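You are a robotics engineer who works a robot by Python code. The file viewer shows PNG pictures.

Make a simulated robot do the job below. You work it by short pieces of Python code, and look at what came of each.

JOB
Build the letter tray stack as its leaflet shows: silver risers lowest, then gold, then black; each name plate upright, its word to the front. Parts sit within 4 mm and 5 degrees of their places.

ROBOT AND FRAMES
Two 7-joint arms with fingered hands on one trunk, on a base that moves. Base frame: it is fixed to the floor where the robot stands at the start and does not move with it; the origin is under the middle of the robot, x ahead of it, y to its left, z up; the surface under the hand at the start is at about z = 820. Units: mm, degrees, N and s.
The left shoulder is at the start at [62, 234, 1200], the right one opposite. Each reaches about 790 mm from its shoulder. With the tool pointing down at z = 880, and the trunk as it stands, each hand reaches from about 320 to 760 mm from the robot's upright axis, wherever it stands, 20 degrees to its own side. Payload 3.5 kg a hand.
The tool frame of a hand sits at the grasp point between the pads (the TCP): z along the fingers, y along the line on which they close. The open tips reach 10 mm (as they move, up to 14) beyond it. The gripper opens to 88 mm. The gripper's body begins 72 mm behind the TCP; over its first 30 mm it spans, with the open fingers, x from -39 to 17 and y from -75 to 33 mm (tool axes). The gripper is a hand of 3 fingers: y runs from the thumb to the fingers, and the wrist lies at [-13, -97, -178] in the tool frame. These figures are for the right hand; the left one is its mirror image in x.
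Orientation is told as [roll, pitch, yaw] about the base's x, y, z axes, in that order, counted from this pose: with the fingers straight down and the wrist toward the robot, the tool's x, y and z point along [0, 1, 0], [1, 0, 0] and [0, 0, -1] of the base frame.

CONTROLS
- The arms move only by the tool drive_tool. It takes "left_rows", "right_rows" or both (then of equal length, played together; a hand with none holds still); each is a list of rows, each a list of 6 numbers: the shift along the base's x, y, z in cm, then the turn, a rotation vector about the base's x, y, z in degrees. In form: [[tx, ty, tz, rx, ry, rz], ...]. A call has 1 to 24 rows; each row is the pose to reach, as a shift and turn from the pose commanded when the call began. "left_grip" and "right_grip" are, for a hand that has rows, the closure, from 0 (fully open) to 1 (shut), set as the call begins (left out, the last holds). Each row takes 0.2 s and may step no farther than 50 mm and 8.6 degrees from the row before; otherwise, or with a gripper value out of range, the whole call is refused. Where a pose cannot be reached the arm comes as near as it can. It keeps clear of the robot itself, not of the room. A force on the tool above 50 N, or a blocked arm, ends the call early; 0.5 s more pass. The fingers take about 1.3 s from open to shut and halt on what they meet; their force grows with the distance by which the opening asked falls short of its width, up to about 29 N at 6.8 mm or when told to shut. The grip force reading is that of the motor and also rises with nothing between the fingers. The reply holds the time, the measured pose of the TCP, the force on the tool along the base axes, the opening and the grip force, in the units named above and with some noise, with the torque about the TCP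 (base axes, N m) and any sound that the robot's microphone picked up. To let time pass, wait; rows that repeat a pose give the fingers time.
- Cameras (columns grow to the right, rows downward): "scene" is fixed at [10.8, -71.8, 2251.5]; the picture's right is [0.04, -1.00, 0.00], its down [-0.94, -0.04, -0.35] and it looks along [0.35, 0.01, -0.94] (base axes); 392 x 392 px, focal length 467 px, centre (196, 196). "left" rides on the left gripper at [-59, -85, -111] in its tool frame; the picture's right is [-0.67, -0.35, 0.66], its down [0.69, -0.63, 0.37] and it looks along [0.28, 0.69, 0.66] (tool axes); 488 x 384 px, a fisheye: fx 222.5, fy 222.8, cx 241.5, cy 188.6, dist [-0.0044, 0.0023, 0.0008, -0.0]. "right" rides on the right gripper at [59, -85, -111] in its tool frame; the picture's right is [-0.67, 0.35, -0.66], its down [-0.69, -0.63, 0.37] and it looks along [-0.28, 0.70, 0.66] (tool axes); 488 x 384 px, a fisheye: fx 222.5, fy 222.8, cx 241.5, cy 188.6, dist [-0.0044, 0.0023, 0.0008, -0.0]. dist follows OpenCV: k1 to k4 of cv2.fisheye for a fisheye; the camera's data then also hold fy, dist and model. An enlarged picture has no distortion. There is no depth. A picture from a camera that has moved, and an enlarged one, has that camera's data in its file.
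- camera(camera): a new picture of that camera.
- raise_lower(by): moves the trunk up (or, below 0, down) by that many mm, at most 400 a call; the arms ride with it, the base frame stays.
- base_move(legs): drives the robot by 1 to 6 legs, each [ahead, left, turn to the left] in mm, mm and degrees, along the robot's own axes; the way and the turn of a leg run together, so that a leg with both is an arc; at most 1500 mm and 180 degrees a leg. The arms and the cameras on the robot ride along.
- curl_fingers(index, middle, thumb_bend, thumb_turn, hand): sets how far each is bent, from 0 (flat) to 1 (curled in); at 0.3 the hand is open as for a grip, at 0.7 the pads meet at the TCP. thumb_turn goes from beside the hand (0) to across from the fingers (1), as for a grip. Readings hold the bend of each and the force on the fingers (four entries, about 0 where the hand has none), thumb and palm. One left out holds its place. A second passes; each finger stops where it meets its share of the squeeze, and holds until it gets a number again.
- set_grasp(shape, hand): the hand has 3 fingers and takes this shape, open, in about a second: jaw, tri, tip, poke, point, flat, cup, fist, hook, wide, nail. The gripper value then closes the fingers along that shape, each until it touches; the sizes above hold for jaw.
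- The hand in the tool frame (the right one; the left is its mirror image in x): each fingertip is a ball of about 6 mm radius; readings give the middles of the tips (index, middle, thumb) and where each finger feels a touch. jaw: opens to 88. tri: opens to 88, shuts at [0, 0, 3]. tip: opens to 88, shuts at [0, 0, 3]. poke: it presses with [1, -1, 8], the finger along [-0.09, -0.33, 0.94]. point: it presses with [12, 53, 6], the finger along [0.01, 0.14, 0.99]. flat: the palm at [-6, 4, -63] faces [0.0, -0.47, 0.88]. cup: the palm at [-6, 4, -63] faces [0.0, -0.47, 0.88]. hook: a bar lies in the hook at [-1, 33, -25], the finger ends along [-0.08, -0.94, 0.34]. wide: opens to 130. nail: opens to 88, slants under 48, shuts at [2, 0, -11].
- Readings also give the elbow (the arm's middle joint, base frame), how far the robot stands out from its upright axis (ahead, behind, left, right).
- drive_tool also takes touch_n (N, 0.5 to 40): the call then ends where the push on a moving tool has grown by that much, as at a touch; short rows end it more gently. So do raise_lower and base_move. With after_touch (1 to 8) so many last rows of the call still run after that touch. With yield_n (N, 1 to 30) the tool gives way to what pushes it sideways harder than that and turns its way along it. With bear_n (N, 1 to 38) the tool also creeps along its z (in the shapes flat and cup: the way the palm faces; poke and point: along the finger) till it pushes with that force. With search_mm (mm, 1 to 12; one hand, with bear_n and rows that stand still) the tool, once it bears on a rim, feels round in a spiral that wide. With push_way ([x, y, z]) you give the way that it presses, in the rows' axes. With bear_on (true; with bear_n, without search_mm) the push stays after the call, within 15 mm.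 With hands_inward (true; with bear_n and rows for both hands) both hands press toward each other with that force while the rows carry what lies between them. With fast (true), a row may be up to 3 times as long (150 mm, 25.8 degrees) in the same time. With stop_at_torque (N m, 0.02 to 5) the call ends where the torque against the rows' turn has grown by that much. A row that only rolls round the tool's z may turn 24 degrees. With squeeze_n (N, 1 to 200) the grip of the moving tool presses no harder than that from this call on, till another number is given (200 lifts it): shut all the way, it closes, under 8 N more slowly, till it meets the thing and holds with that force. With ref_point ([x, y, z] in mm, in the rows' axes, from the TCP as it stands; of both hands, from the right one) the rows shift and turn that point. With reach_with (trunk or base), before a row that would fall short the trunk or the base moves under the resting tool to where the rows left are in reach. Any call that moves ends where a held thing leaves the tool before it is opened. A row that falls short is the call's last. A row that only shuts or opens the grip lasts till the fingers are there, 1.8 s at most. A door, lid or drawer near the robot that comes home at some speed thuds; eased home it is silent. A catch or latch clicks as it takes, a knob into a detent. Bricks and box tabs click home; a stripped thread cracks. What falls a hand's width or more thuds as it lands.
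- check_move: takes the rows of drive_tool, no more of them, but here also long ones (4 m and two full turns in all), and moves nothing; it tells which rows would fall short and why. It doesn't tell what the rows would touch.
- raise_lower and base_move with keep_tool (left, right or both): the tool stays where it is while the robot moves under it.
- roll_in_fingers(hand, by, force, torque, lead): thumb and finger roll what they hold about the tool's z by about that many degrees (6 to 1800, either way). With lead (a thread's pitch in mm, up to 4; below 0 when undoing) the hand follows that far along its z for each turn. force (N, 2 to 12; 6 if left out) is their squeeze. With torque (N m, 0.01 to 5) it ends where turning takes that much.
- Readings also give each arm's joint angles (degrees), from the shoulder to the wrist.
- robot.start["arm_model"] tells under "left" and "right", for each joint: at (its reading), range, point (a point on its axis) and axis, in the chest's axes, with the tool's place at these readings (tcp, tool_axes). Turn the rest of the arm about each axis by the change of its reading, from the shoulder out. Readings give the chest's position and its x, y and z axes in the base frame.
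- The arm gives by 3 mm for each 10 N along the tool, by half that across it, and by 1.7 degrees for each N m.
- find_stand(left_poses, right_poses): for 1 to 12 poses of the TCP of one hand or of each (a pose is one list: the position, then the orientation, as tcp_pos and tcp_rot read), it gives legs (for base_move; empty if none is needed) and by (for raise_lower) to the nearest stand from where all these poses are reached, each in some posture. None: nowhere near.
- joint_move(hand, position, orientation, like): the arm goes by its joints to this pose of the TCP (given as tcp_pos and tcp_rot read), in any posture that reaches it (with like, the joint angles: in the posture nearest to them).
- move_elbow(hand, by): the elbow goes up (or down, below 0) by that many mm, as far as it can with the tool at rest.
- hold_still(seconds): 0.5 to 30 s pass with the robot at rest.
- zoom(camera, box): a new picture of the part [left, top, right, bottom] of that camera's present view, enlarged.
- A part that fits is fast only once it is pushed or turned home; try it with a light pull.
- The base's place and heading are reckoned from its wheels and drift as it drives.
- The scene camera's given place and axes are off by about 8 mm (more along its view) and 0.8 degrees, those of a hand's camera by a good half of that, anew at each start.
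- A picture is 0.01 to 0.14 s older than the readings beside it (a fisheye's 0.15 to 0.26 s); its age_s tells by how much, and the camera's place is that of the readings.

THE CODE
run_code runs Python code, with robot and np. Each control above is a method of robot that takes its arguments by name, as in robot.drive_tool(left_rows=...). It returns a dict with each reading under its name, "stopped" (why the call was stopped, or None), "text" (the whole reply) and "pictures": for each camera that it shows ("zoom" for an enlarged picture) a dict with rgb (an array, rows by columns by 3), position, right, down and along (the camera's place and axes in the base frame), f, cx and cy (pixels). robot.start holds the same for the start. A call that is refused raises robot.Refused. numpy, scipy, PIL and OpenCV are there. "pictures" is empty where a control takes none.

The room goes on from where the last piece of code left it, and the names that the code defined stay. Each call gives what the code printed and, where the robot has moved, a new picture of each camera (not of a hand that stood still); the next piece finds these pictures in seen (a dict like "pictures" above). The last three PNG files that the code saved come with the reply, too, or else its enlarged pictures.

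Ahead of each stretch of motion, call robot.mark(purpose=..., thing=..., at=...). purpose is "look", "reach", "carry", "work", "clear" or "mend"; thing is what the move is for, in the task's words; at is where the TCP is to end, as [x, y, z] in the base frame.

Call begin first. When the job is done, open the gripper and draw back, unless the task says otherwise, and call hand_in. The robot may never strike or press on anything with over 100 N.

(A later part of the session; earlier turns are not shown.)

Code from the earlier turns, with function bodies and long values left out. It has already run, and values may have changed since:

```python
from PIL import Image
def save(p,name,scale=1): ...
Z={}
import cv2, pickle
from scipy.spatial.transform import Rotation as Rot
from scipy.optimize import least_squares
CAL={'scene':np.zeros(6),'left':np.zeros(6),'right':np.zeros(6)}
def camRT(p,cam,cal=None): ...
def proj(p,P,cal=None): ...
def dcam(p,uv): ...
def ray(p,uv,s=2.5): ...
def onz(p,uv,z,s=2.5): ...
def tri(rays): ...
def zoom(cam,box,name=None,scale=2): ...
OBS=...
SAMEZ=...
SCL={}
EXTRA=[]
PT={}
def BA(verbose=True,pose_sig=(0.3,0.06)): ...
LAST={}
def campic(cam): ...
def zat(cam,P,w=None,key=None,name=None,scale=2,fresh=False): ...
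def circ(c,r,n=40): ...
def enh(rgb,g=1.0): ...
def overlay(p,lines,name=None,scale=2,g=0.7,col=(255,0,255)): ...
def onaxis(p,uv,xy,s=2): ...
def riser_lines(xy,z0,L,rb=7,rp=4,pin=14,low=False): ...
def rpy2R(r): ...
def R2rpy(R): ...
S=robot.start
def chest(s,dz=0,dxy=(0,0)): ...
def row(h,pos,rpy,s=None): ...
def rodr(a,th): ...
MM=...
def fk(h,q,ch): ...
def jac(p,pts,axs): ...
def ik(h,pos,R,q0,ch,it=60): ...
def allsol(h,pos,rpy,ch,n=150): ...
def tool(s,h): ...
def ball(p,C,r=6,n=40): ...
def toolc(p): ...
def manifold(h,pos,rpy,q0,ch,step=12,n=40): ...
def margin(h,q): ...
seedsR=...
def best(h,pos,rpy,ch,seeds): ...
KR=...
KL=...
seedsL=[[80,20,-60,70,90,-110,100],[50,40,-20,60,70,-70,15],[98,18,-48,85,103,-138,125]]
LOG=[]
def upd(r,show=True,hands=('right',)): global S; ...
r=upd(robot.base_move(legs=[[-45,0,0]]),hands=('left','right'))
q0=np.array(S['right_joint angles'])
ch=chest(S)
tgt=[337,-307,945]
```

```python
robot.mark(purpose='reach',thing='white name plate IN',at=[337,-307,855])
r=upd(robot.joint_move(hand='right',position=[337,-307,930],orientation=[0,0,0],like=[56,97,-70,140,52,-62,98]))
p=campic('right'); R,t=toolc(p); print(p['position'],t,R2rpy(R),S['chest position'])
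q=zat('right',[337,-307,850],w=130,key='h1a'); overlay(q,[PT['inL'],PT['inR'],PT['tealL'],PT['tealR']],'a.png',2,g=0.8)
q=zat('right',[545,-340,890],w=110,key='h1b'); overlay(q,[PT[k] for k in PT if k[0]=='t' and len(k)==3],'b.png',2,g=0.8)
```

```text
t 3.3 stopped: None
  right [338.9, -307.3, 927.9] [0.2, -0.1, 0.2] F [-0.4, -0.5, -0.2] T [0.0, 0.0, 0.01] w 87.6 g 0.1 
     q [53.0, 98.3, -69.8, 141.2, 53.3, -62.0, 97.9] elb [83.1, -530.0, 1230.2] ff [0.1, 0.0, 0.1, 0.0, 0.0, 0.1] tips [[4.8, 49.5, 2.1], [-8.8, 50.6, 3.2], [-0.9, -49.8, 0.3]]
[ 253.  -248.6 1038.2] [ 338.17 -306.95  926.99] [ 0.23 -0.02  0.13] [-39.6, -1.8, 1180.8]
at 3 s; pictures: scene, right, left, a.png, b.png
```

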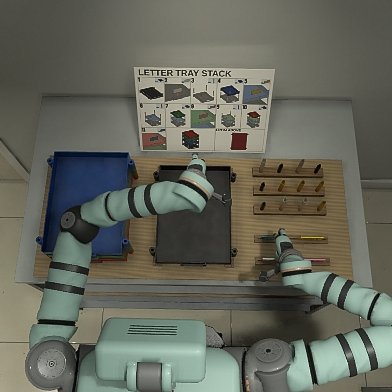

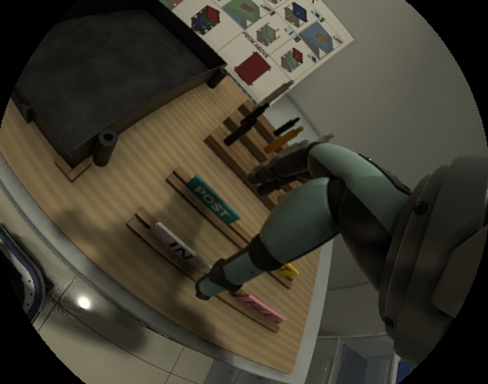

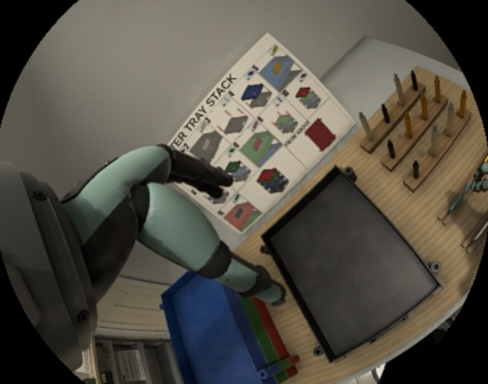

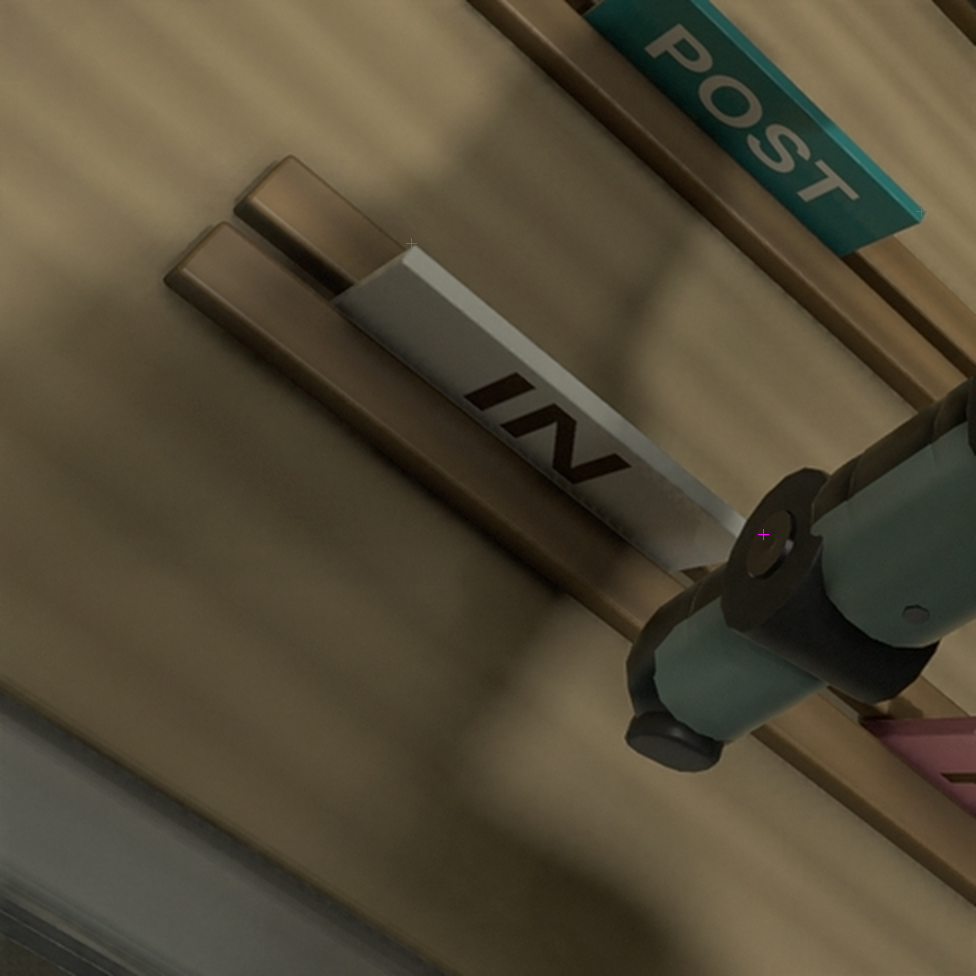

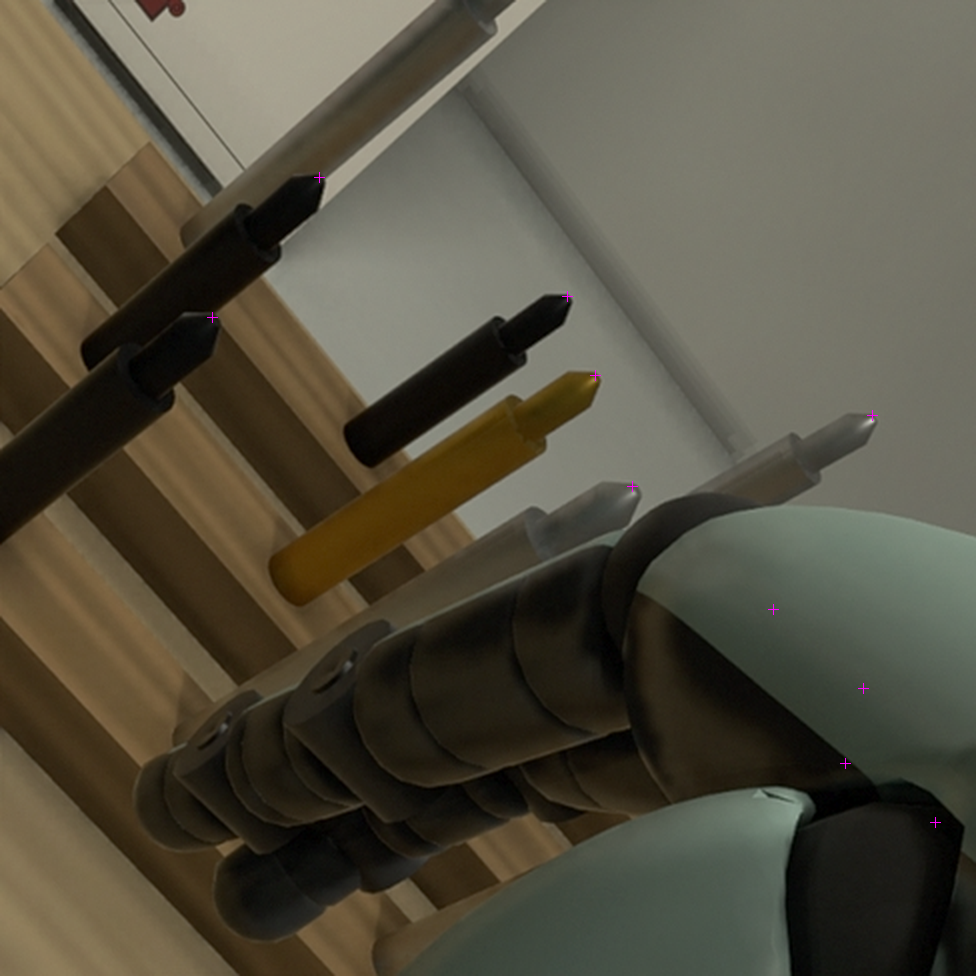

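```python
from scipy.ndimage import gaussian_filter, map_coordinates
from scipy.optimize import minimize
def grads(p,sig=1.0):
    im=(p['rgb']/255.)**0.6
    gx=np.stack([gaussian_filter(im[...,c],sig,order=(0,1)) for c in range(3)],-1); gy=np.stack([gaussian_filter(im[...,c],sig,order=(1,0)) for c in range(3)],-1)
    return gx,gy
def escore(p,G,lines,cap=0.03):
    tot=0;n=0; H,W=G[0].shape[:2]
    for L in lines:
        uv=proj(p,L); tg=np.gradient(uv,axis=0); nn=np.stack([-tg[:,1],tg[:,0]],1); nn/=np.linalg.norm(nn,axis=1)[:,None]+1e-9
        co=[uv[:,1]-.5,uv[:,0]-.5]
        g=np.stack([map_coordinates(G[0][...,c],co,order=1)*nn[:,0]+map_coordinates(G[1][...,c],co,order=1)*nn[:,1] for c in range(3)],1)
        m=np.linalg.norm(g,axis=1); tot+=np.sum(m/(1+m/cap)); n+=len(m)
    return tot/n
def fit_shift(p,model,C,rng_mm=3.0,step=0.5):
    "shift a model across the line of sight until its edges lie on the picture's; returns the shifted centre"
    R,t=camRT(p,p['cam']); d=C-t; d/=np.linalg.norm(d); a=np.cross(d,[0.3,1,0]); a/=np.linalg.norm(a); b=np.cross(d,a)
    pxmm=np.linalg.norm(proj(p,C+a)-proj(p,C))
    G=grads(p,max(1.0,0.25*pxmm)); g=np.arange(-rng_mm,rng_mm+.01,step)
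    sc=np.array([[escore(p,G,model(C+u*a+v*b)) for v in g] for u in g]); i,j=np.unravel_index(sc.argmax(),sc.shape)
    G=grads(p,max(1.0,0.12*pxmm))
    s=minimize(lambda x:-escore(p,G,model(C+x[0]*a+x[1]*b)),[g[i],g[j]],method='Nelder-Mead',options=dict(xatol=0.01,fatol=1e-7,initial_simplex=np.array([g[i],g[j]])+np.array([[0,0],[.3,0],[0,.3]])))
    return C+s.x[0]*a+s.x[1]*b,s.x
def ring(C): return [circ(C,9.15,48),circ(C,4.3,24)]
def crop(p,lines,C,half_mm=16,size=320,g=0.6):
    R,t=camRT(p,p['cam']); d=C-t; a=np.cross(d,[0,0,1.]); a/=np.linalg.norm(a); uv=proj(p,C); h=np.linalg.norm(proj(p,C+a*half_mm)-uv)
    sc=size/(2*h); im=overlay(p,lines,None,sc,g); u,v=uv*sc
    return im.crop((int(u-size/2),int(v-size/2),int(u-size/2)+size,int(v-size/2)+size))
def sheet(ims,name,cols=3):
    w,h=ims[0].size; rows=(len(ims)+cols-1)//cols; S_=Image.new('RGB',(w*min(cols,len(ims)),h*rows))
    for i,im in enumerate(ims): S_.paste(im,((i%cols)*w,(i//cols)*h))
    S_.save(name)
NK=[0]
def obs_ring(cam,name,C=None,add=True,rng_mm=3.0,w=None):
    C=PT[name] if C is None else np.array(C,float); NK[0]+=1; key=f'z{NK[0]}'
    q=zat(cam,C,w=w or (50 if cam=='scene' else 60),key=key,scale=1)
    Cn,x=fit_shift(q,ring,C,rng_mm); uv=proj(q,Cn)
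    if add: OBS.setdefault(name,[]).append((key,tuple(uv)))
    print(cam,name,key,'shift',x,'-> on z',onz(q,uv,C[2],1))
    return crop(q,ring(Cn),Cn)
ims=[]
for cam,names in [('right',['sFR','sBR']),('left',['sFR','sBR','sFL','sBL']),('scene',['sFR','sBR','sFL'])]:
    for n in names: ims.append(obs_ring(cam,n))
sheet(ims,'a.png')
q=zat('right',[322,-62,845],w=50,key='h1c'); overlay(q,[],'b.png',2,g=0.5)
q=zat('left',[322,-62,845],w=50,key='h1d'); overlay(q,[],'c.png',2,g=0.6)
```

```text
right sFR z1 shift [-1.25  0.2 ] -> on z [ 354.74 -186.17  868.47]
right sBR z2 shift [-1.3  -0.17] -> on z [ 603.72 -186.09  868.4 ]
left sFR z3 shift [0.57 1.13] -> on z [ 356.44 -187.34  868.47]
left sBR z4 shift [ 2.38 -0.81] -> on z [ 609.53 -185.99  868.4 ]
left sFL z5 shift [-1.34 -0.98] -> on z [355.44  63.94 868.43]
left sBL z6 shift [ 1.23 -2.41] -> on z [607.93  65.75 868.45]
scene sFR z7 shift [0.46 0.63] -> on z [ 356.49 -186.82  868.47]
scene sBR z8 shift [0.03 0.43] -> on z [ 606.54 -186.44  868.4 ]
scene sFL z9 shift [-0.82 -0.1 ] -> on z [355.62  62.72 868.43]
at 3 s; pictures: a.png, b.png, c.png
```

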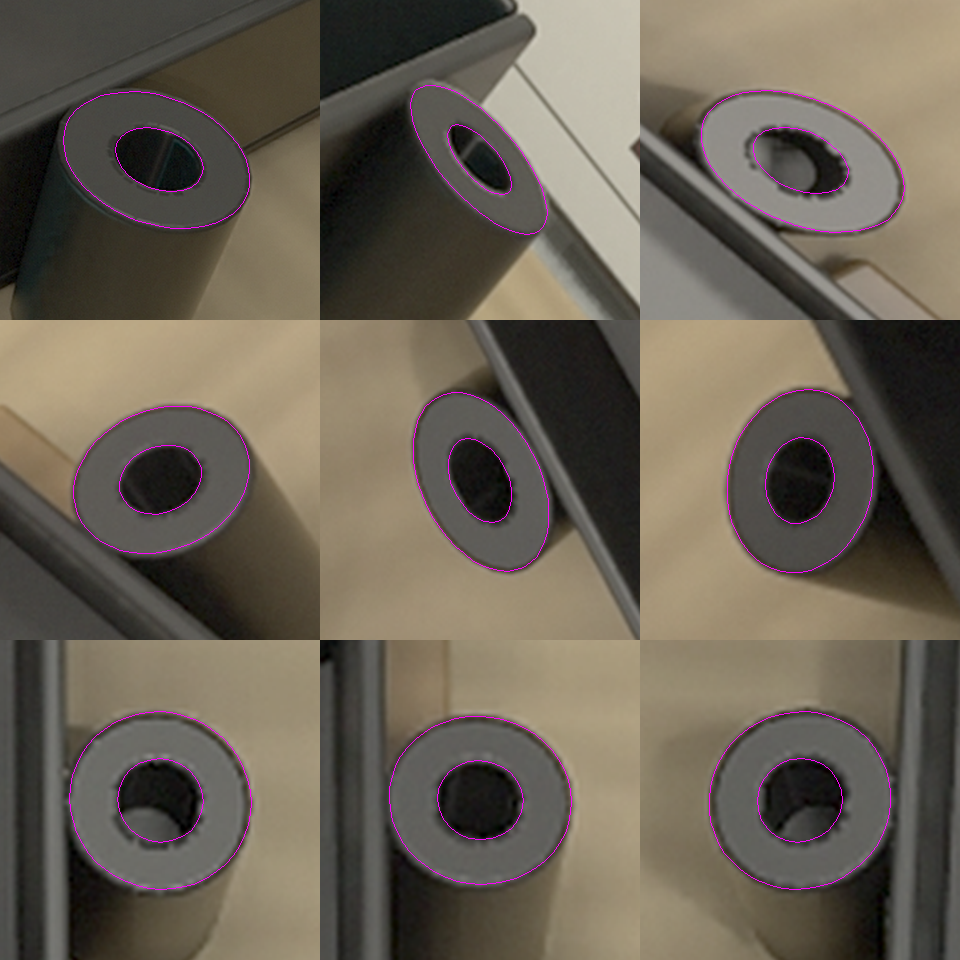

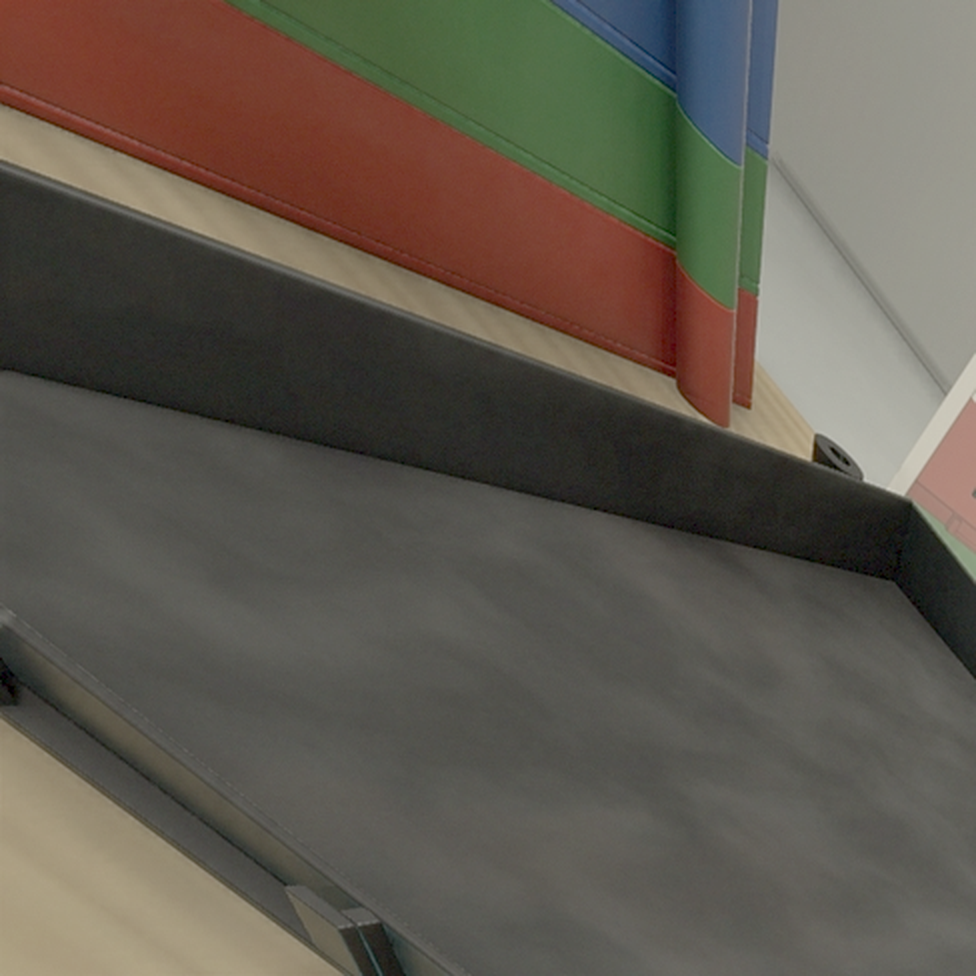

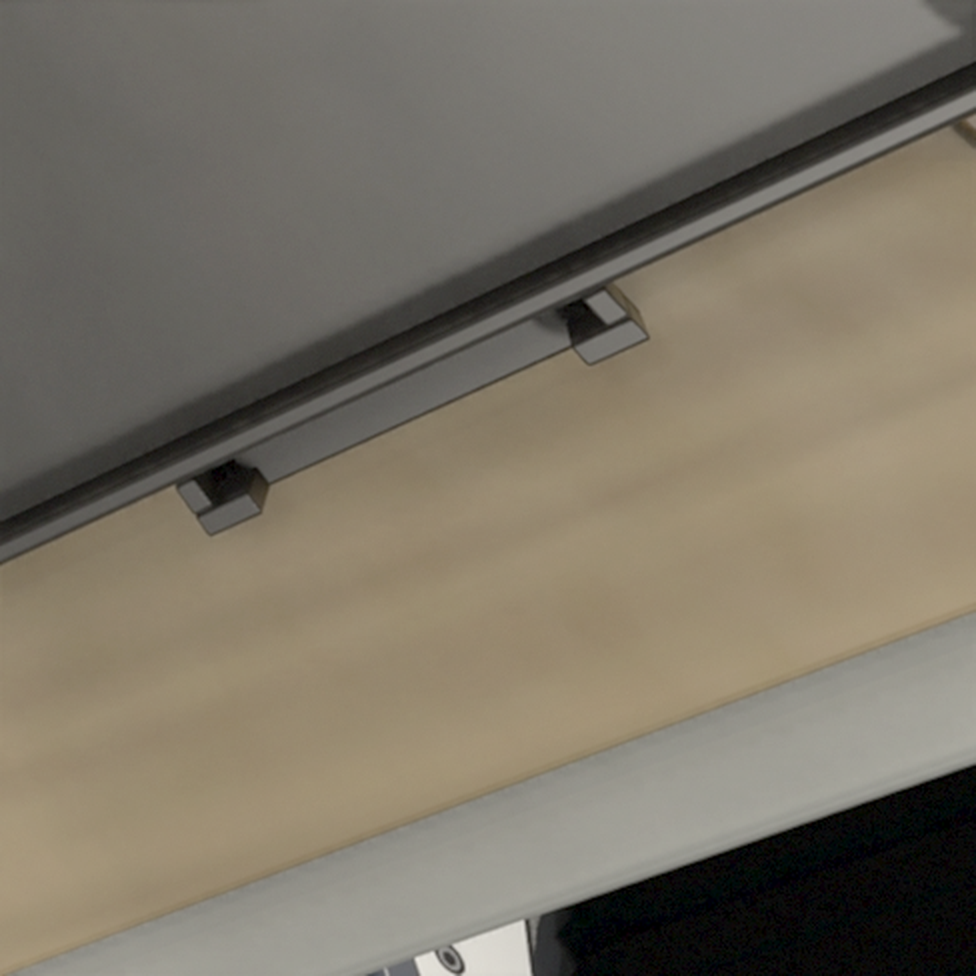

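```python
def add(name,key,uv): OBS.setdefault(name,[]).append((key,uv))
for n,uv in dict(inL=(411,250),tealR=(920,213)).items(): add(n,'h1a',uv)
for n,uv in dict(t10=(320,179),t20=(214,318),t01=(568,298),t11=(597,377),t21=(637,488),t02=(873,419)).items(): add(n,'h1b',uv)
for n,uv in dict(hRo=(649,337),hRi=(589,365),hLo=(211,535),hLi=(263,513)).items(): add(n,'h1d',uv)
for n,uv in dict(hRo=(789,436),hRi=(716,434),hLo=(224,427),hLi=(296,428)).items(): add(n,'hold',uv)
for n,uv in dict(hRo=(343,927),hRi=(286,887)).items(): add(n,'h1c',uv)
SAMEZ.append(['hRo','hRi','hLo','hLi'])
for n in ['sFR','sBR','sFL']: OBS[n]=[o for o in OBS[n] if o[0]!='bt']
def tipres(key,cam,tip,uv,sig):
    p=Z[key]; R,t=toolc(p); P=R@np.array(tip)+t
    return lambda D,cal:(proj(p,P,cal[cam])-np.array(uv)/2)/sig
EXTRA[:]=[tipres('rf0','right',[5,49.4,1.5],(421,339),12),tipres('rf0','right',[-9,50,2.3],(586,526),12),
          tipres('lf0','left',[-5,49.4,1.5],(520,380),12),tipres('lf0','left',[9,50,2.3],(350,567),12)]
OLD={(224.5,-407.4,1141.0),(416.9,-134.6,1270.9)}
import inspect
def BA(verbose=True,pose_sig=(0.4,0.06),show=None):
    names=[k for k in OBS if len(OBS[k])>1 or k in PT]
    P0=np.array([PT[k] if k in PT else tri([ray(Z[n],uv,SCL.get(n,2.5)) for n,uv in OBS[k]])[0] for k in names])
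    cams=['scene','left','right']
    stops=sorted({(Z[n]['cam'],tuple(Z[n]['position'])) for k in names for n,_ in OBS[k] if Z[n]['cam']!='scene'})
    sid={s:i for i,s in enumerate(stops)}
    sg=np.array([([1.5]*3+[.15]*3) if s[1] in OLD else [pose_sig[0]]*3+[pose_sig[1]]*3 for s in stops])
    pics=sorted({n for k in names for n,_ in OBS[k]})
    byp={n:([i for i,k in enumerate(names) for m,_ in OBS[k] if m==n],np.array([np.array(uv)/SCL.get(n,2.5) for k in names for m,uv in OBS[k] if m==n])) for n in pics}
    ns=len(stops); base={n:camRT(Z[n],Z[n]['cam'],np.zeros(6)) for n in pics}
    def f(x,rep=False):
        cal={c:x[6*i:6*i+6] for i,c in enumerate(cams)}; St=x[18:18+6*ns].reshape(-1,6); P=x[18+6*ns:].reshape(-1,3); D=dict(zip(names,P))
        r=[]; cs=np.vstack([cal['scene']]+[cal[s[0]]+St[i] for i,s in enumerate(stops)]); Rs=Rot.from_rotvec(np.radians(cs[:,3:])).as_matrix()
        for n in pics:
            p=Z[n]; idx,uv=byp[n]; j=0 if p['cam']=='scene' else 1+sid[(p['cam'],tuple(p['position']))]
            R,t=base[n]; q=(P[idx]-t-R@cs[j,:3])@(R@Rs[j]); pr=p['f']*q[:,:2]/q[:,2:]+[p['cx'],p['cy']]
            e=(pr-uv)/(0.6 if SCL.get(n,2.5)>1 else 0.8)
            if rep:
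                for i,ee in zip(idx,e):
                    if np.linalg.norm(ee)>3: print('  big',n,names[i],ee)
            r.append(e.ravel())
        r.append(cal['scene']/np.array([5,5,9,.5,.5,.5]))
        for c in cams[1:]: r.append(cal[c]/np.array([3,3,4,.3,.3,.3]))
        r.append((St/sg).ravel())
        for g in SAMEZ:
            z=np.array([D[k][2] for k in g if k in D])
            if len(z): r.append((z-z.mean())/0.3)
        for e in EXTRA: r.append(np.atleast_1d(e(D,cal)))
        return np.concatenate(r)
    x0=np.concatenate([CAL[c] for c in cams]+[np.zeros(6*ns),P0.ravel()])
    s=least_squares(f,x0,loss='soft_l1',f_scale=2.0,x_scale='jac',max_nfev=25)
    for i,c in enumerate(cams): CAL[c]=s.x[6*i:6*i+6]
    C=np.linalg.pinv(s.jac.T@s.jac); sd=np.sqrt(np.diag(C))
    for i,k in enumerate(names): PT[k]=s.x[18+6*ns+3*i:18+6*ns+3*i+3]
    print('cost',round(s.cost,1),len(s.fun)-len(s.x)); f(s.x,True)
    for i,c in enumerate(cams): print(c,CAL[c],sd[6*i:6*i+6])
    if verbose:
        for i,st in enumerate(stops): print(st[0],np.array(st[1]),s.x[18+6*i:24+6*i])
    for i,k in enumerate(names):
        if (show is None and verbose) or (show and k in show): print(k,PT[k],sd[18+6*ns+3*i:18+6*ns+3*i+3])
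    return s
s=BA()
```

```text
cost 39.7 127
scene [ 1.54  0.35 -1.96  0.1   0.49  0.99] [3.84 3.78 4.57 0.16 0.16 0.19]
left [ 2.   -0.2   2.79 -0.09  0.14 -0.04] [0.98 0.94 2.   0.19 0.17 0.17]
right [-1.29  2.47 -1.83  0.29  0.21 -0.24] [0.89 0.95 2.26 0.15 0.13 0.16]
left [ 372.4 -134.  1272.5] [0.13 0.09 0.15 0.   0.03 0.02]
left [ 416.9 -134.6 1270.9] [-1.44 -0.94 -2.01 -0.06 -0.13 -0.15]
right [ 224.5 -407.4 1141. ] [ 0.39  0.24 -1.78 -0.08 -0.04 -0.12]
right [ 253.  -248.6 1038.2] [ 0.   -0.05  0.08  0.03  0.02  0.01]
sFR [ 354.45 -186.71  867.71] [1.81 0.91 2.18]
sBR [ 605.7  -186.14  867.51] [2.56 0.99 2.19]
sFL [353.99  63.42 867.59] [1.83 1.37 2.22]
sBL [605.02  64.06 867.61] [2.49 1.62 2.22]
bFR [358.72 133.87 948.84] [1.91 1.63 2.5 ]
bBL [608.2  384.61 948.97] [2.85 2.85 2.53]
tealL [ 405.68 -272.82  858.48] [2.01 0.99 2.2 ]
tealR [ 405.67 -342.15  858.53] [2.1  1.15 2.19]
inL [ 335.21 -272.63  858.65] [1.86 1.05 2.2 ]
inR [ 335.24 -342.91  858.59] [1.97 1.23 2.21]
outL [ 405.87 -393.57  858.55] [2.21 1.31 2.21]
outR [ 405.89 -463.61  858.56] [2.34 1.55 2.21]
fileL [ 335.56 -393.38  858.52] [2.05 1.38 2.21]
fileR [ 335.79 -463.65  858.56] [2.18 1.61 2.21]
t00 [ 631.14 -276.54  941.45] [2.68 1.1  1.93]
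t01 [ 630.74 -336.88  905.4 ] [2.79 1.18 2.04]
t02 [ 631.29 -397.46  941.44] [2.85 1.31 1.92]
t03 [ 631.58 -457.56  905.38] [3.   1.52 2.05]
t10 [ 565.6  -276.83  905.38] [2.48 0.99 2.03]
t11 [ 565.71 -337.3   923.56] [2.54 1.1  1.97]
t12 [ 565.97 -397.29  923.47] [2.65 1.27 2.  ]
t13 [ 566.5  -457.75  923.47] [2.76 1.46 2.  ]
t20 [ 500.46 -276.8   905.44] [2.26 0.94 2.02]
t21 [ 500.81 -337.37  941.63] [2.32 1.06 1.9 ]
t22 [ 500.86 -397.67  941.56] [2.43 1.24 1.93]
t23 [ 501.54 -457.96  923.53] [2.55 1.45 2.  ]
rackFL [ 486.47 -252.51  844.27] [2.24 0.96 2.29]
rackBL [ 515.11 -252.28  844.5 ] [2.33 0.98 2.3 ]
jigFR [ 313.87 -186.35  833.27] [1.8  1.03 2.43]
cBR [ 637.76 -176.6   867.65] [2.7 1.1 2.2]
cBL [638.38  53.9  867.67] [2.78 1.74 2.21]
bcBL [640.93 374.87 948.92] [2.94 2.86 2.53]
hRo [ 314.68 -101.39  849.9 ] [1.72 1.   2.28]
hRi [314.48 -91.17 849.94] [1.72 1.02 2.28]
hLo [314.34 -22.68 849.84] [1.74 1.14 2.3 ]
hLi [314.28 -32.68 849.94] [1.74 1.12 2.3 ]
at 3 s; pictures: none, as the robot has not moved
```

```python
from scipy.spatial.transform import Slerp
def cur(h):
    if h not in LAST: campic(h)
    return toolc(LAST[h])
def densify(R,t,wps,rad=25):
    P=[np.array(t,float)]+[np.array(w[0],float) for w in wps]
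    Q=[R]
    for w in wps: Q.append(Q[-1] if w[1] is None else (rpy2R(w[1]) if np.ndim(w[1])==1 else w[1]))
    X=np.array([np.concatenate([p,np.degrees(Rot.from_matrix(q@R.T).as_rotvec())]) for p,q in zip(P,Q)])
    out=[X[0]]
    for i in range(1,len(X)-1):
        a,b,c=X[i-1],X[i],X[i+1]; rr=wps[i-1][2] if len(wps[i-1])>2 else rad
        la=max(np.linalg.norm((b-a)[:3]),1e-6); lc=max(np.linalg.norm((c-b)[:3]),1e-6)
        p0=b+(a-b)*min(0.5,rr/la); p2=b+(c-b)*min(0.5,rr/lc)
        for s in np.linspace(0,1,9): out.append((1-s)**2*p0+2*s*(1-s)*b+s*s*p2)
    out.append(X[-1]); return np.array(out)
def plen(X,v,w):
    d=np.diff(X,axis=0); return np.concatenate([[0],np.cumsum(np.maximum(np.linalg.norm(d[:,:3],axis=1)/v,np.linalg.norm(d[:,3:],axis=1)/w)+1e-9)])
def timing(n):
    if n<=2: return np.arange(1,n+1)/n
    w=np.ones(n); w[0]=0.55; w[-1]=0.35
    if n>3: w[-2]=0.7
    return np.cumsum(w)/w.sum()
def nrows(L):
    n=1
    while np.diff(np.concatenate([[0],timing(n)])).max()*L>1: n+=1
    return n
def mkrows(X,n,v,w):
    s=plen(X,v,w); u=timing(n)*s[-1]
    Y=np.stack([np.interp(u,s,X[:,k]) for k in range(6)],1); Y[:,:3]=(Y[:,:3]-X[0,:3])/10
    return np.round(Y,4).tolist()
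def plan(right=None,left=None,v=42,w=7.5,nmin=1,hold=0,rad=25):
    Xs={h:densify(*cur(h),wp,rad) for h,wp in (('right',right),('left',left)) if wp}
    n=max([nmin]+[nrows(plen(X,v,w)[-1]) for X in Xs.values()])
    rows={h+'_rows':mkrows(X,n,v,w) for h,X in Xs.items()}
    for k in rows: rows[k]+= [rows[k][-1]]*hold
    return rows
def where(h):
    R,t=cur(h); print('  cam-pose',h,t,R2rpy(R))
def go(right=None,left=None,v=42,w=7.5,nmin=1,hold=0,rad=25,check=True,**kw):
    rows=plan(right,left,v,w,nmin,hold,rad)
    if check:
        c=robot.check_move(**rows)['text']
        if 'every row is in reach' not in c: print(c); raise RuntimeError('not in reach')
    hs=[k[:-5] for k in rows]
    r=upd(robot.drive_tool(**rows,**kw),hands=hs)
    for h in hs: where(h)
    return r
robot.mark(purpose='reach',thing='white name plate IN',at=[335.7,-306.8,857])
r=go(right=[([335.7,-306.8,857.5],[0,0,0])],v=20,nmin=5,right_grip=0.74)
R,t=cur('right'); tips=np.array(S['right_fingertips'])@R.T+t
def plate_lines(C,R=np.eye(3),Wd=70,Ht=31,Th=3):
    "C: middle of the top edge"
    b=lambda x,y,z:C+R@np.array([x*Th/2,y*Wd/2,-z*Ht])
    seg=lambda a,c:np.linspace(a,c,12)
    return [seg(b(-1,1,0),b(-1,-1,0)),seg(b(1,1,0),b(1,-1,0)),seg(b(-1,1,0),b(-1,1,1)),seg(b(1,1,0),b(1,1,1)),seg(b(-1,-1,0),b(-1,-1,1)),seg(b(-1,1,1),b(-1,-1,1))]
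q=zat('right',t,w=130,key='g1'); overlay(q,[ball(q,c) for c in tips]+plate_lines((PT['inL']+PT['inR'])/2),'a.png',2,g=0.6)
```

```text
t 5.5 stopped: None
  right [334.5, -307.1, 860.1] [-0.4, 0.0, 0.2] F [-0.3, 0.0, -0.9] T [0.0, 0.02, 0.01] w 22.6 g 0.0 
     q [44.3, 89.7, -72.2, 135.5, 39.0, -62.2, 102.9] elb [98.3, -528.1, 1180.9] ff [0.0, 0.0, 0.0, 0.1, 0.1, 0.1] tips [[4.7, 16.8, 4.5], [-9.2, 17.8, 3.0], [-0.3, -18.5, 1.8]]
    right joints allow a turn about the tool's z of [50.0, -30.0]
  cam-pose right [ 334.57 -307.26  860.95] [-0.27  0.02  0.12]
at 5 s; pictures: scene, right, a.png
```

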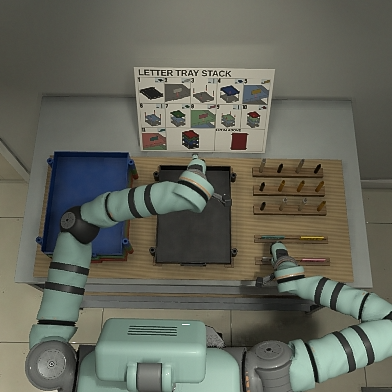

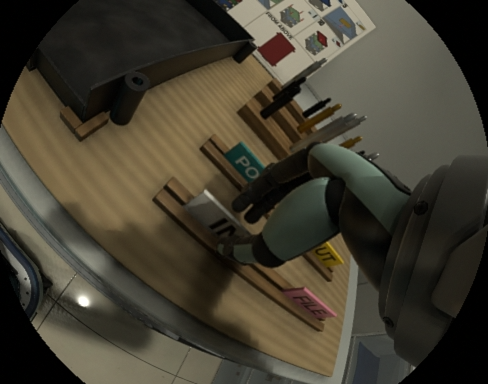

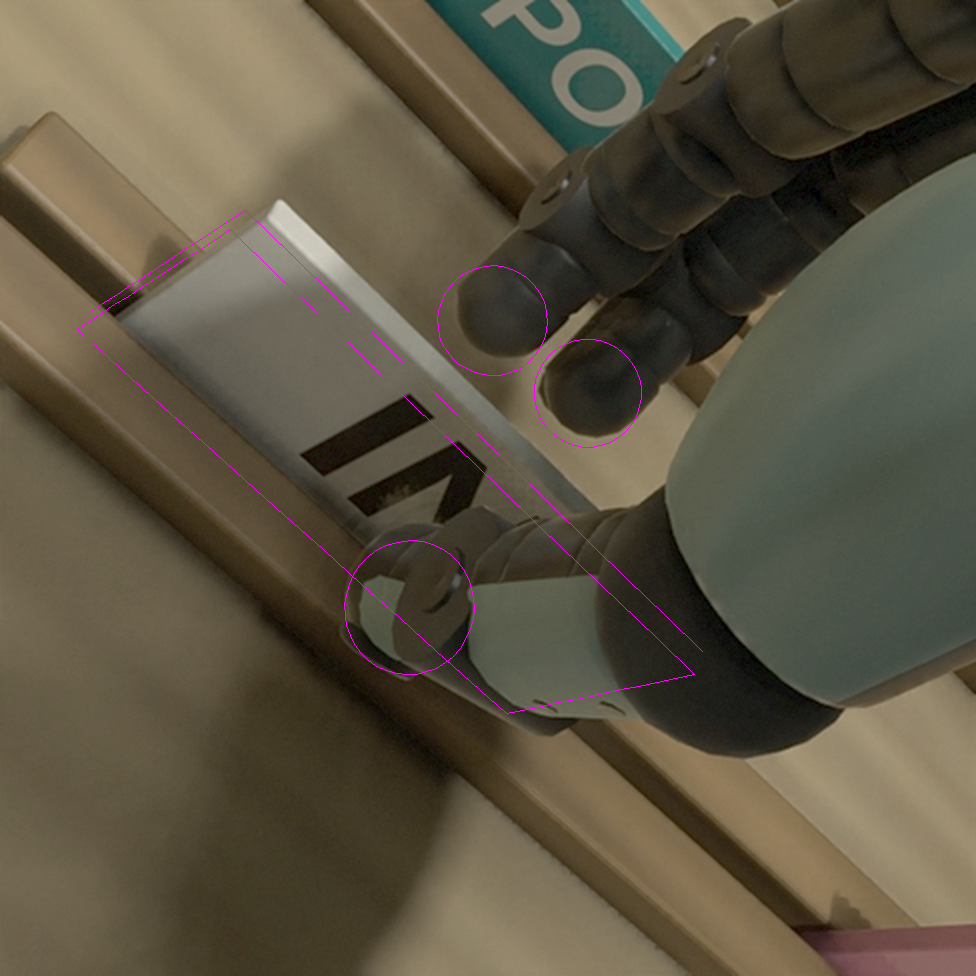

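```python
box=[170,170,250,250]
prev=None
for i in range(6):
    r=robot.hold_still(seconds=0.5); upd(r,False)
    p=campic('right'); R,t=toolc(p); pl=campic('left')
    q=zoom('right',box); g=q['rgb'].mean(2).astype(np.float32)[:300,:260]
    if prev is None: prev=g
    sh,_=cv2.phaseCorrelate(prev,g)
    print(r['clock'],r['right_tcp_pos'],r['right_tcp_rot'],t,R2rpy(R),'img',np.round(sh,2),'| L',r['left_tcp_pos'],toolc(pl)[1],r['chest position'],r['robot x, y, heading'])
print(r['text'])
```

```text
6.0 [334.5, -307.0, 859.9] [-0.4, 0.1, 0.3] [ 334.63 -307.24  860.8 ] [-0.27  0.05  0.12] img [ 0. -0.] | L [458.1, -75.6, 1162.2] [ 457.2   -74.79 1161.1 ] [-39.7, -1.7, 1180.8] [-42.1, 3.3, -0.1]
6.5 [334.5, -307.0, 859.9] [-0.4, 0.1, 0.3] [ 334.64 -307.24  860.81] [-0.27  0.05  0.12] img [0.2  0.28] | L [458.1, -75.6, 1162.2] [ 457.21  -74.79 1161.11] [-39.7, -1.7, 1180.8] [-42.1, 3.3, -0.1]
7.0 [334.5, -307.0, 859.9] [-0.4, 0.1, 0.3] [ 334.64 -307.24  860.81] [-0.27  0.05  0.12] img [0.16 0.22] | L [458.0, -75.6, 1162.2] [ 457.2  -74.8 1161.1] [-39.7, -1.7, 1180.8] [-42.1, 3.3, -0.1]
7.5 [334.5, -307.0, 859.9] [-0.4, 0.1, 0.3] [ 334.63 -307.24  860.8 ] [-0.27  0.05  0.12] img [0.22 0.16] | L [458.0, -75.6, 1162.2] [ 457.21  -74.8  1161.1 ] [-39.7, -1.7, 1180.8] [-42.1, 3.3, -0.1]
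8.0 [334.5, -307.0, 859.9] [-0.4, 0.1, 0.3] [ 334.64 -307.24  860.81] [-0.27  0.05  0.12] img [0.14 0.21] | L [458.0, -75.6, 1162.2] [ 457.21  -74.79 1161.11] [-39.7, -1.7, 1180.8] [-42.1, 3.3, -0.1]
8.5 [334.5, -307.0, 859.9] [-0.4, 0.1, 0.3] [ 334.64 -307.23  860.8 ] [-0.26  0.05  0.12] img [0.16 0.3 ] | L [458.0, -75.6, 1162.2] [ 457.21  -74.8  1161.1 ] [-39.7, -1.7, 1180.8] [-42.1, 3.3, -0.1]
clock: 8.5
left_tcp_pos: [458.0, -75.6, 1162.2]
left_tcp_rot: [0.0, 0.1, 0.0]
left_contact_force: [0.6, -0.1, 0.4]
left_mean force: [0.04, 0.07, 0.12]
left_ft_torque: [0.0, 0.02, 0.02]
left_gripper_width: 87.6
left_grasp_force: 0.1
left_shape: jaw
left_bend: [0.3, 0.3, 0.3, 0.97]
left_finger forces: [0.0, 0.1, 0.1, 0.1, 0.0, 0.0]
left_fingertips: [[-5.1, 49.3, 2.4], [9.2, 49.7, 2.9], [0.0, -50.5, 0.9]]
left_joint angles: [98.5, 18.0, -48.4, 85.2, 103.9, -138.4, 125.6]
left_elbow: [317.9, 198.0, 1222.0]
right_tcp_pos: [334.5, -307.0, 859.9]
right_tcp_rot: [-0.4, 0.1, 0.3]
right_contact_force: [0.0, -0.2, 0.3]
right_mean force: [0.02, 0.31, 0.42]
right_ft_torque: [0.01, -0.01, 0.03]
right_gripper_width: 22.8
right_grasp_force: 0.0
right_shape: jaw
right_bend: [0.59, 0.6, 0.59, 1.0]
right_finger forces: [0.0, 0.0, 0.0, 0.0, 0.0, 0.0]
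right_fingertips: [[4.7, 16.8, 4.5], [-9.2, 17.8, 3.0], [-0.3, -18.5, 1.8]]
right_joint angles: [44.3, 89.7, -72.2, 135.5, 39.0, -62.2, 102.9]
right_elbow: [98.3, -528.1, 1180.9]
trunk travel left (down, up): [-260.0, 195.0]
robot x, y, heading: [-42.1, 3.3, -0.1]
stands out: [566.0, 246.0, 299.0, 601.0]
chest position: [-39.7, -1.7, 1180.8]
chest axes: [[0.9943, -0.0003, -0.107], [0.0005, 1.0, 0.0016], [0.107, -0.0017, 0.9943]]
at 9 s; pictures: scene, 075_zoom.png, 079_zoom.png, 083_zoom.png
```

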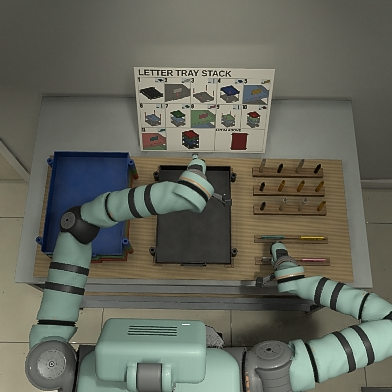

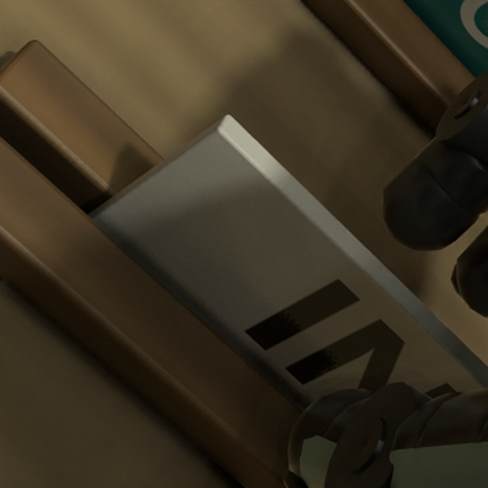

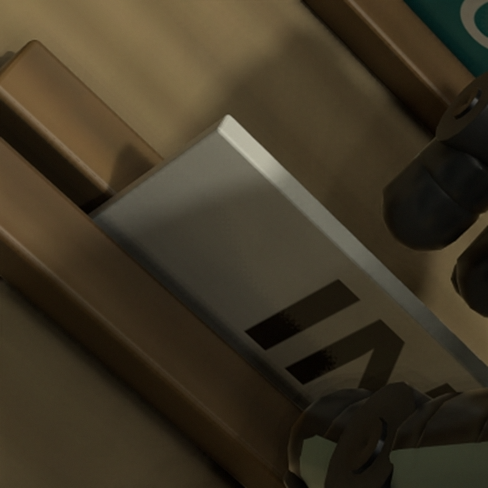

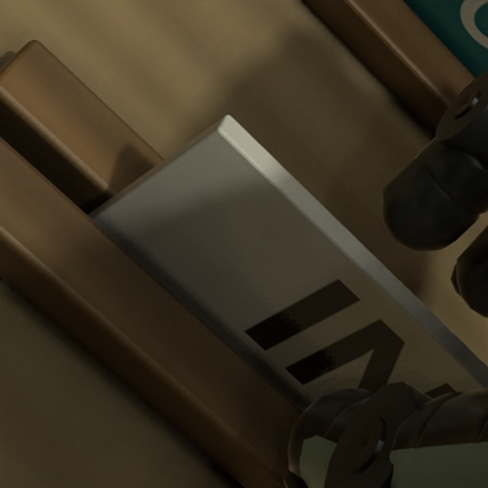

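```python
print(dcam(q,(229,119)),dcam(Z['g1'],(278/2,205/2)))
ims=[obs_ring('right',n,rng_mm=6) for n in ['sFR','sBR']]
sheet(ims,'a.png')
q=zat('right',[500,-290,890],w=110,key='g1b'); overlay(q,[PT[k] for k in PT if (k[0]=='t' and len(k)==3) or k[:4] in('teal','rack')],'b.png',2,g=0.7)
q=zat('right',[370,-440,850],w=110,key='g1c'); overlay(q,[PT[k] for k in PT if k[:3] in('out','fil')],'c.png',2,g=0.7)
```

```text
[-0.16  0.01  0.99] [-0.16  0.01  0.99]
right sFR z10 shift [1.   1.15] -> on z [ 355.46 -187.87  867.71]
right sBR z11 shift [1.24 1.69] -> on z [ 609.66 -187.35  867.51]
at 9 s; pictures: a.png, b.png, c.png
```

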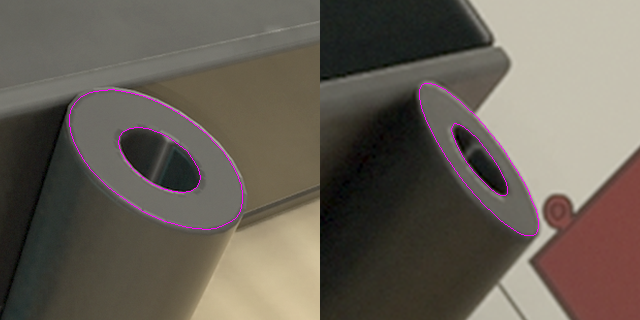

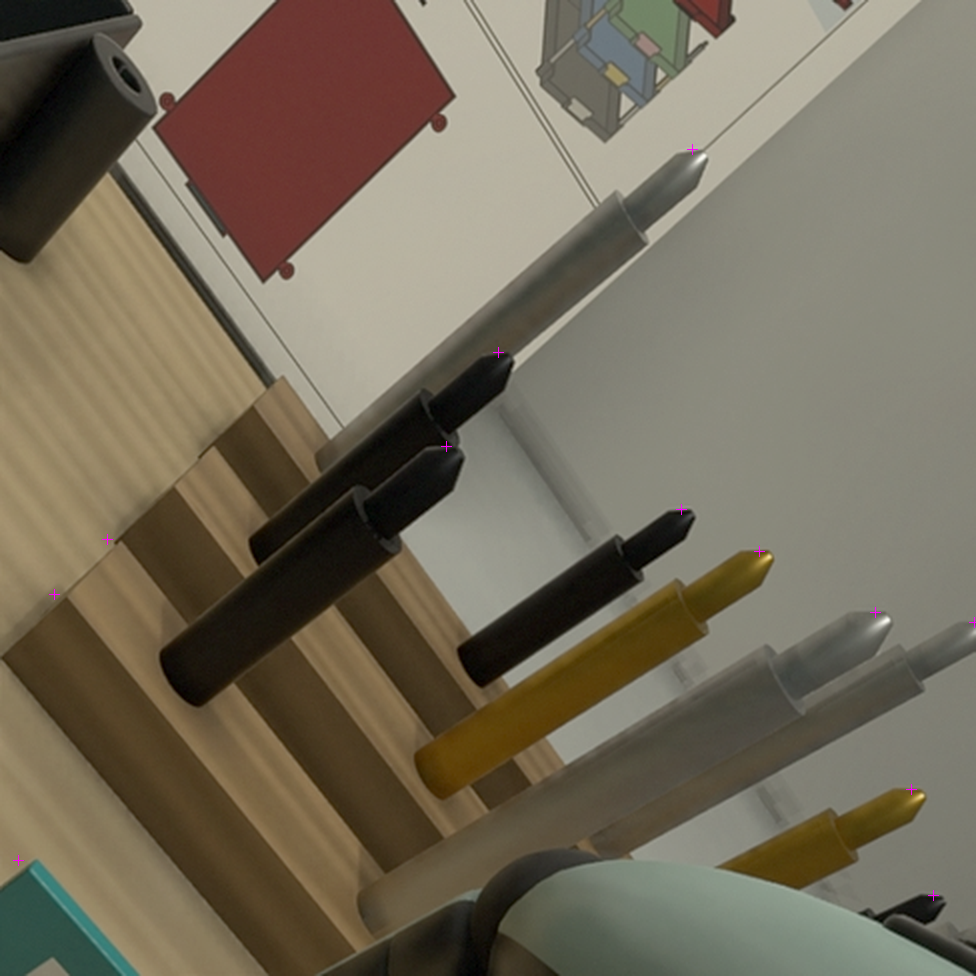

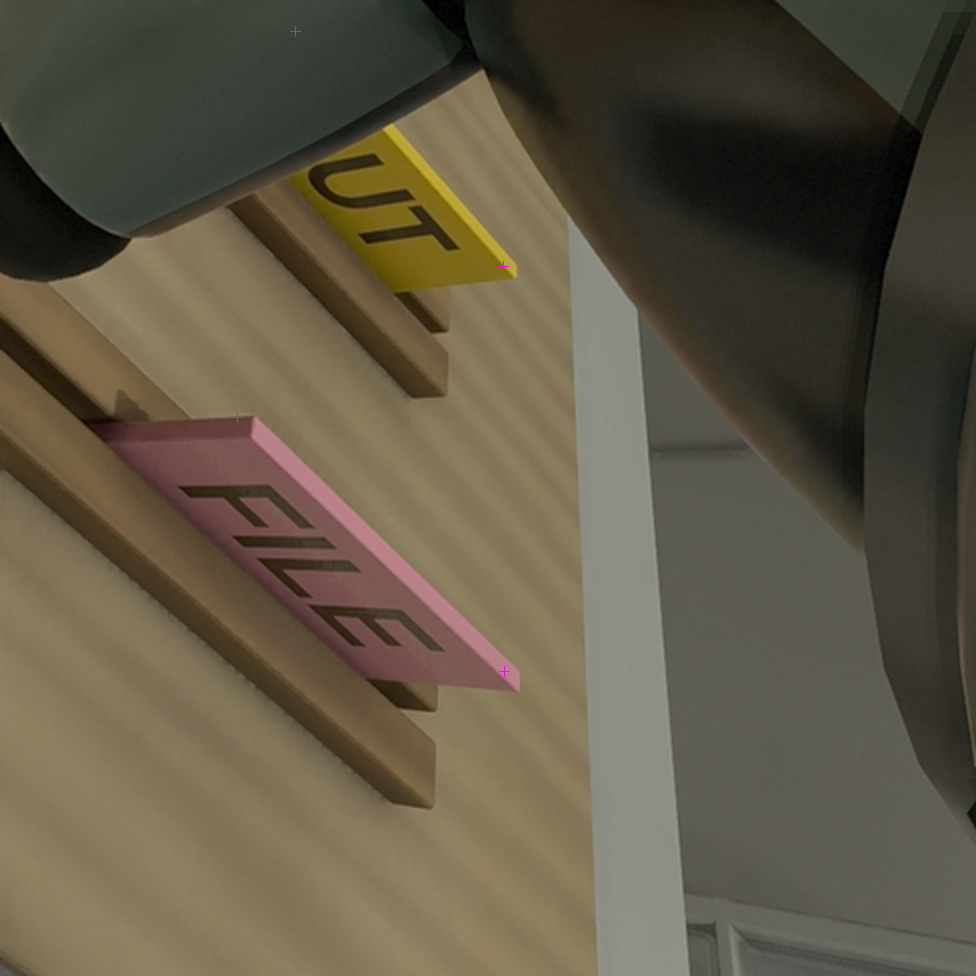

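```python
for n,uv in dict(t00=(705,154),t10=(511,357),t20=(460,451),t01=(692,514),t11=(771,554),t21=(889,618),t12=(924,795),t03=(944,902),rackFL=(67,596),rackBL=(120,541),tealL=(32,864)).items(): add(n,'g1b',uv)
for n,uv in dict(outR=(517,272),fileL=(254,426),fileR=(519,682)).items(): add(n,'g1c',uv)
add('inL','g1',(277,206))
EXTRA+= [tipres('g1','right',[5,17.2,3.3],(506,308),6),tipres('g1','right',[-9,17.5,3.0],(590,388),6)]
s=BA(pose_sig=(1.0,0.12))
```

```text
cost 47.0 165
scene [2.51 0.97 2.68 0.09 0.5  1.06] [3.8  3.71 4.56 0.15 0.16 0.18]
left [ 2.2  -0.21  0.93 -0.05  0.12 -0.05] [0.98 0.95 2.07 0.19 0.17 0.17]
right [-1.57  2.46 -3.57  0.22  0.16 -0.24] [0.72 0.78 2.34 0.15 0.12 0.15]
left [ 372.4 -134.  1272.5] [0.66 0.26 0.79 0.01 0.07 0.06]
left [ 416.9 -134.6 1270.9] [-0.96 -0.64 -1.78 -0.04 -0.08 -0.11]
right [ 224.5 -407.4 1141. ] [ 0.76 -0.47 -1.55 -0.08  0.01 -0.07]
right [ 249.5 -247.9  971.7] [-1.77  0.84 -0.22 -0.03 -0.05 -0.  ]
right [ 249.6 -247.9  971.6] [-0.01 -0.86  0.25  0.06 -0.02 -0.02]
right [ 253.  -248.6 1038.2] [ 1.16 -0.07  0.41  0.08  0.1   0.03]
sFR [ 353.32 -187.33  870.09] [1.79 0.94 2.12]
sBR [ 603.23 -186.92  869.96] [2.55 1.05 2.12]
sFL [353.13  61.57 870.02] [1.86 1.4  2.15]
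sBL [602.8   61.93 870.07] [2.52 1.66 2.16]
bFR [357.89 131.66 950.98] [1.95 1.66 2.44]
bBL [606.36 380.79 951.1 ] [2.91 2.86 2.46]
tealL [ 404.04 -272.74  861.3 ] [1.98 0.98 2.13]
tealR [ 403.94 -341.83  861.43] [2.05 1.13 2.13]
inL [ 333.92 -272.73  861.68] [1.82 1.05 2.14]
inR [ 333.88 -342.55  861.58] [1.92 1.21 2.14]
outL [ 404.02 -393.    861.53] [2.16 1.28 2.14]
outR [ 404.11 -462.59  861.65] [2.26 1.5  2.13]
fileL [ 334.1  -392.8   861.61] [1.97 1.34 2.13]
fileR [ 334.19 -462.61  861.56] [2.09 1.56 2.13]
t00 [ 628.31 -277.03  943.7 ] [2.67 1.12 1.9 ]
t01 [ 627.95 -336.92  907.72] [2.76 1.2  2.  ]
t02 [ 628.41 -397.13  943.64] [2.83 1.33 1.9 ]
t03 [ 628.41 -457.18  907.71] [2.95 1.51 2.01]
t10 [ 563.15 -277.13  907.78] [2.46 1.03 1.99]
t11 [ 563.25 -337.14  925.88] [2.52 1.12 1.94]
t12 [ 563.25 -397.04  925.85] [2.6  1.27 1.95]
t13 [ 563.83 -457.07  925.81] [2.72 1.46 1.97]
t20 [ 498.34 -277.04  907.86] [2.24 0.97 1.99]
t21 [ 498.72 -337.27  943.76] [2.29 1.08 1.88]
t22 [ 498.66 -397.24  943.77] [2.39 1.24 1.91]
t23 [ 499.23 -457.19  925.88] [2.51 1.43 1.97]
rackFL [ 484.39 -252.68  847.4 ] [2.22 0.95 2.19]
rackBL [ 512.89 -252.54  847.77] [2.31 0.97 2.19]
jigFR [ 312.89 -186.78  836.21] [1.77 1.04 2.37]
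cBR [ 635.15 -177.47  870.11] [2.69 1.16 2.14]
cBL [636.07  51.9  870.12] [2.79 1.77 2.15]
bcBL [638.9  371.06 951.05] [2.99 2.86 2.46]
hRo [ 313.86 -102.34  852.24] [1.71 1.04 2.23]
hRi [313.67 -92.16 852.28] [1.71 1.05 2.23]
hLo [313.6  -24.02 852.2 ] [1.75 1.18 2.25]
hLi [313.53 -33.96 852.29] [1.74 1.16 2.25]
at 9 s; pictures: none, as the robot has not moved
```

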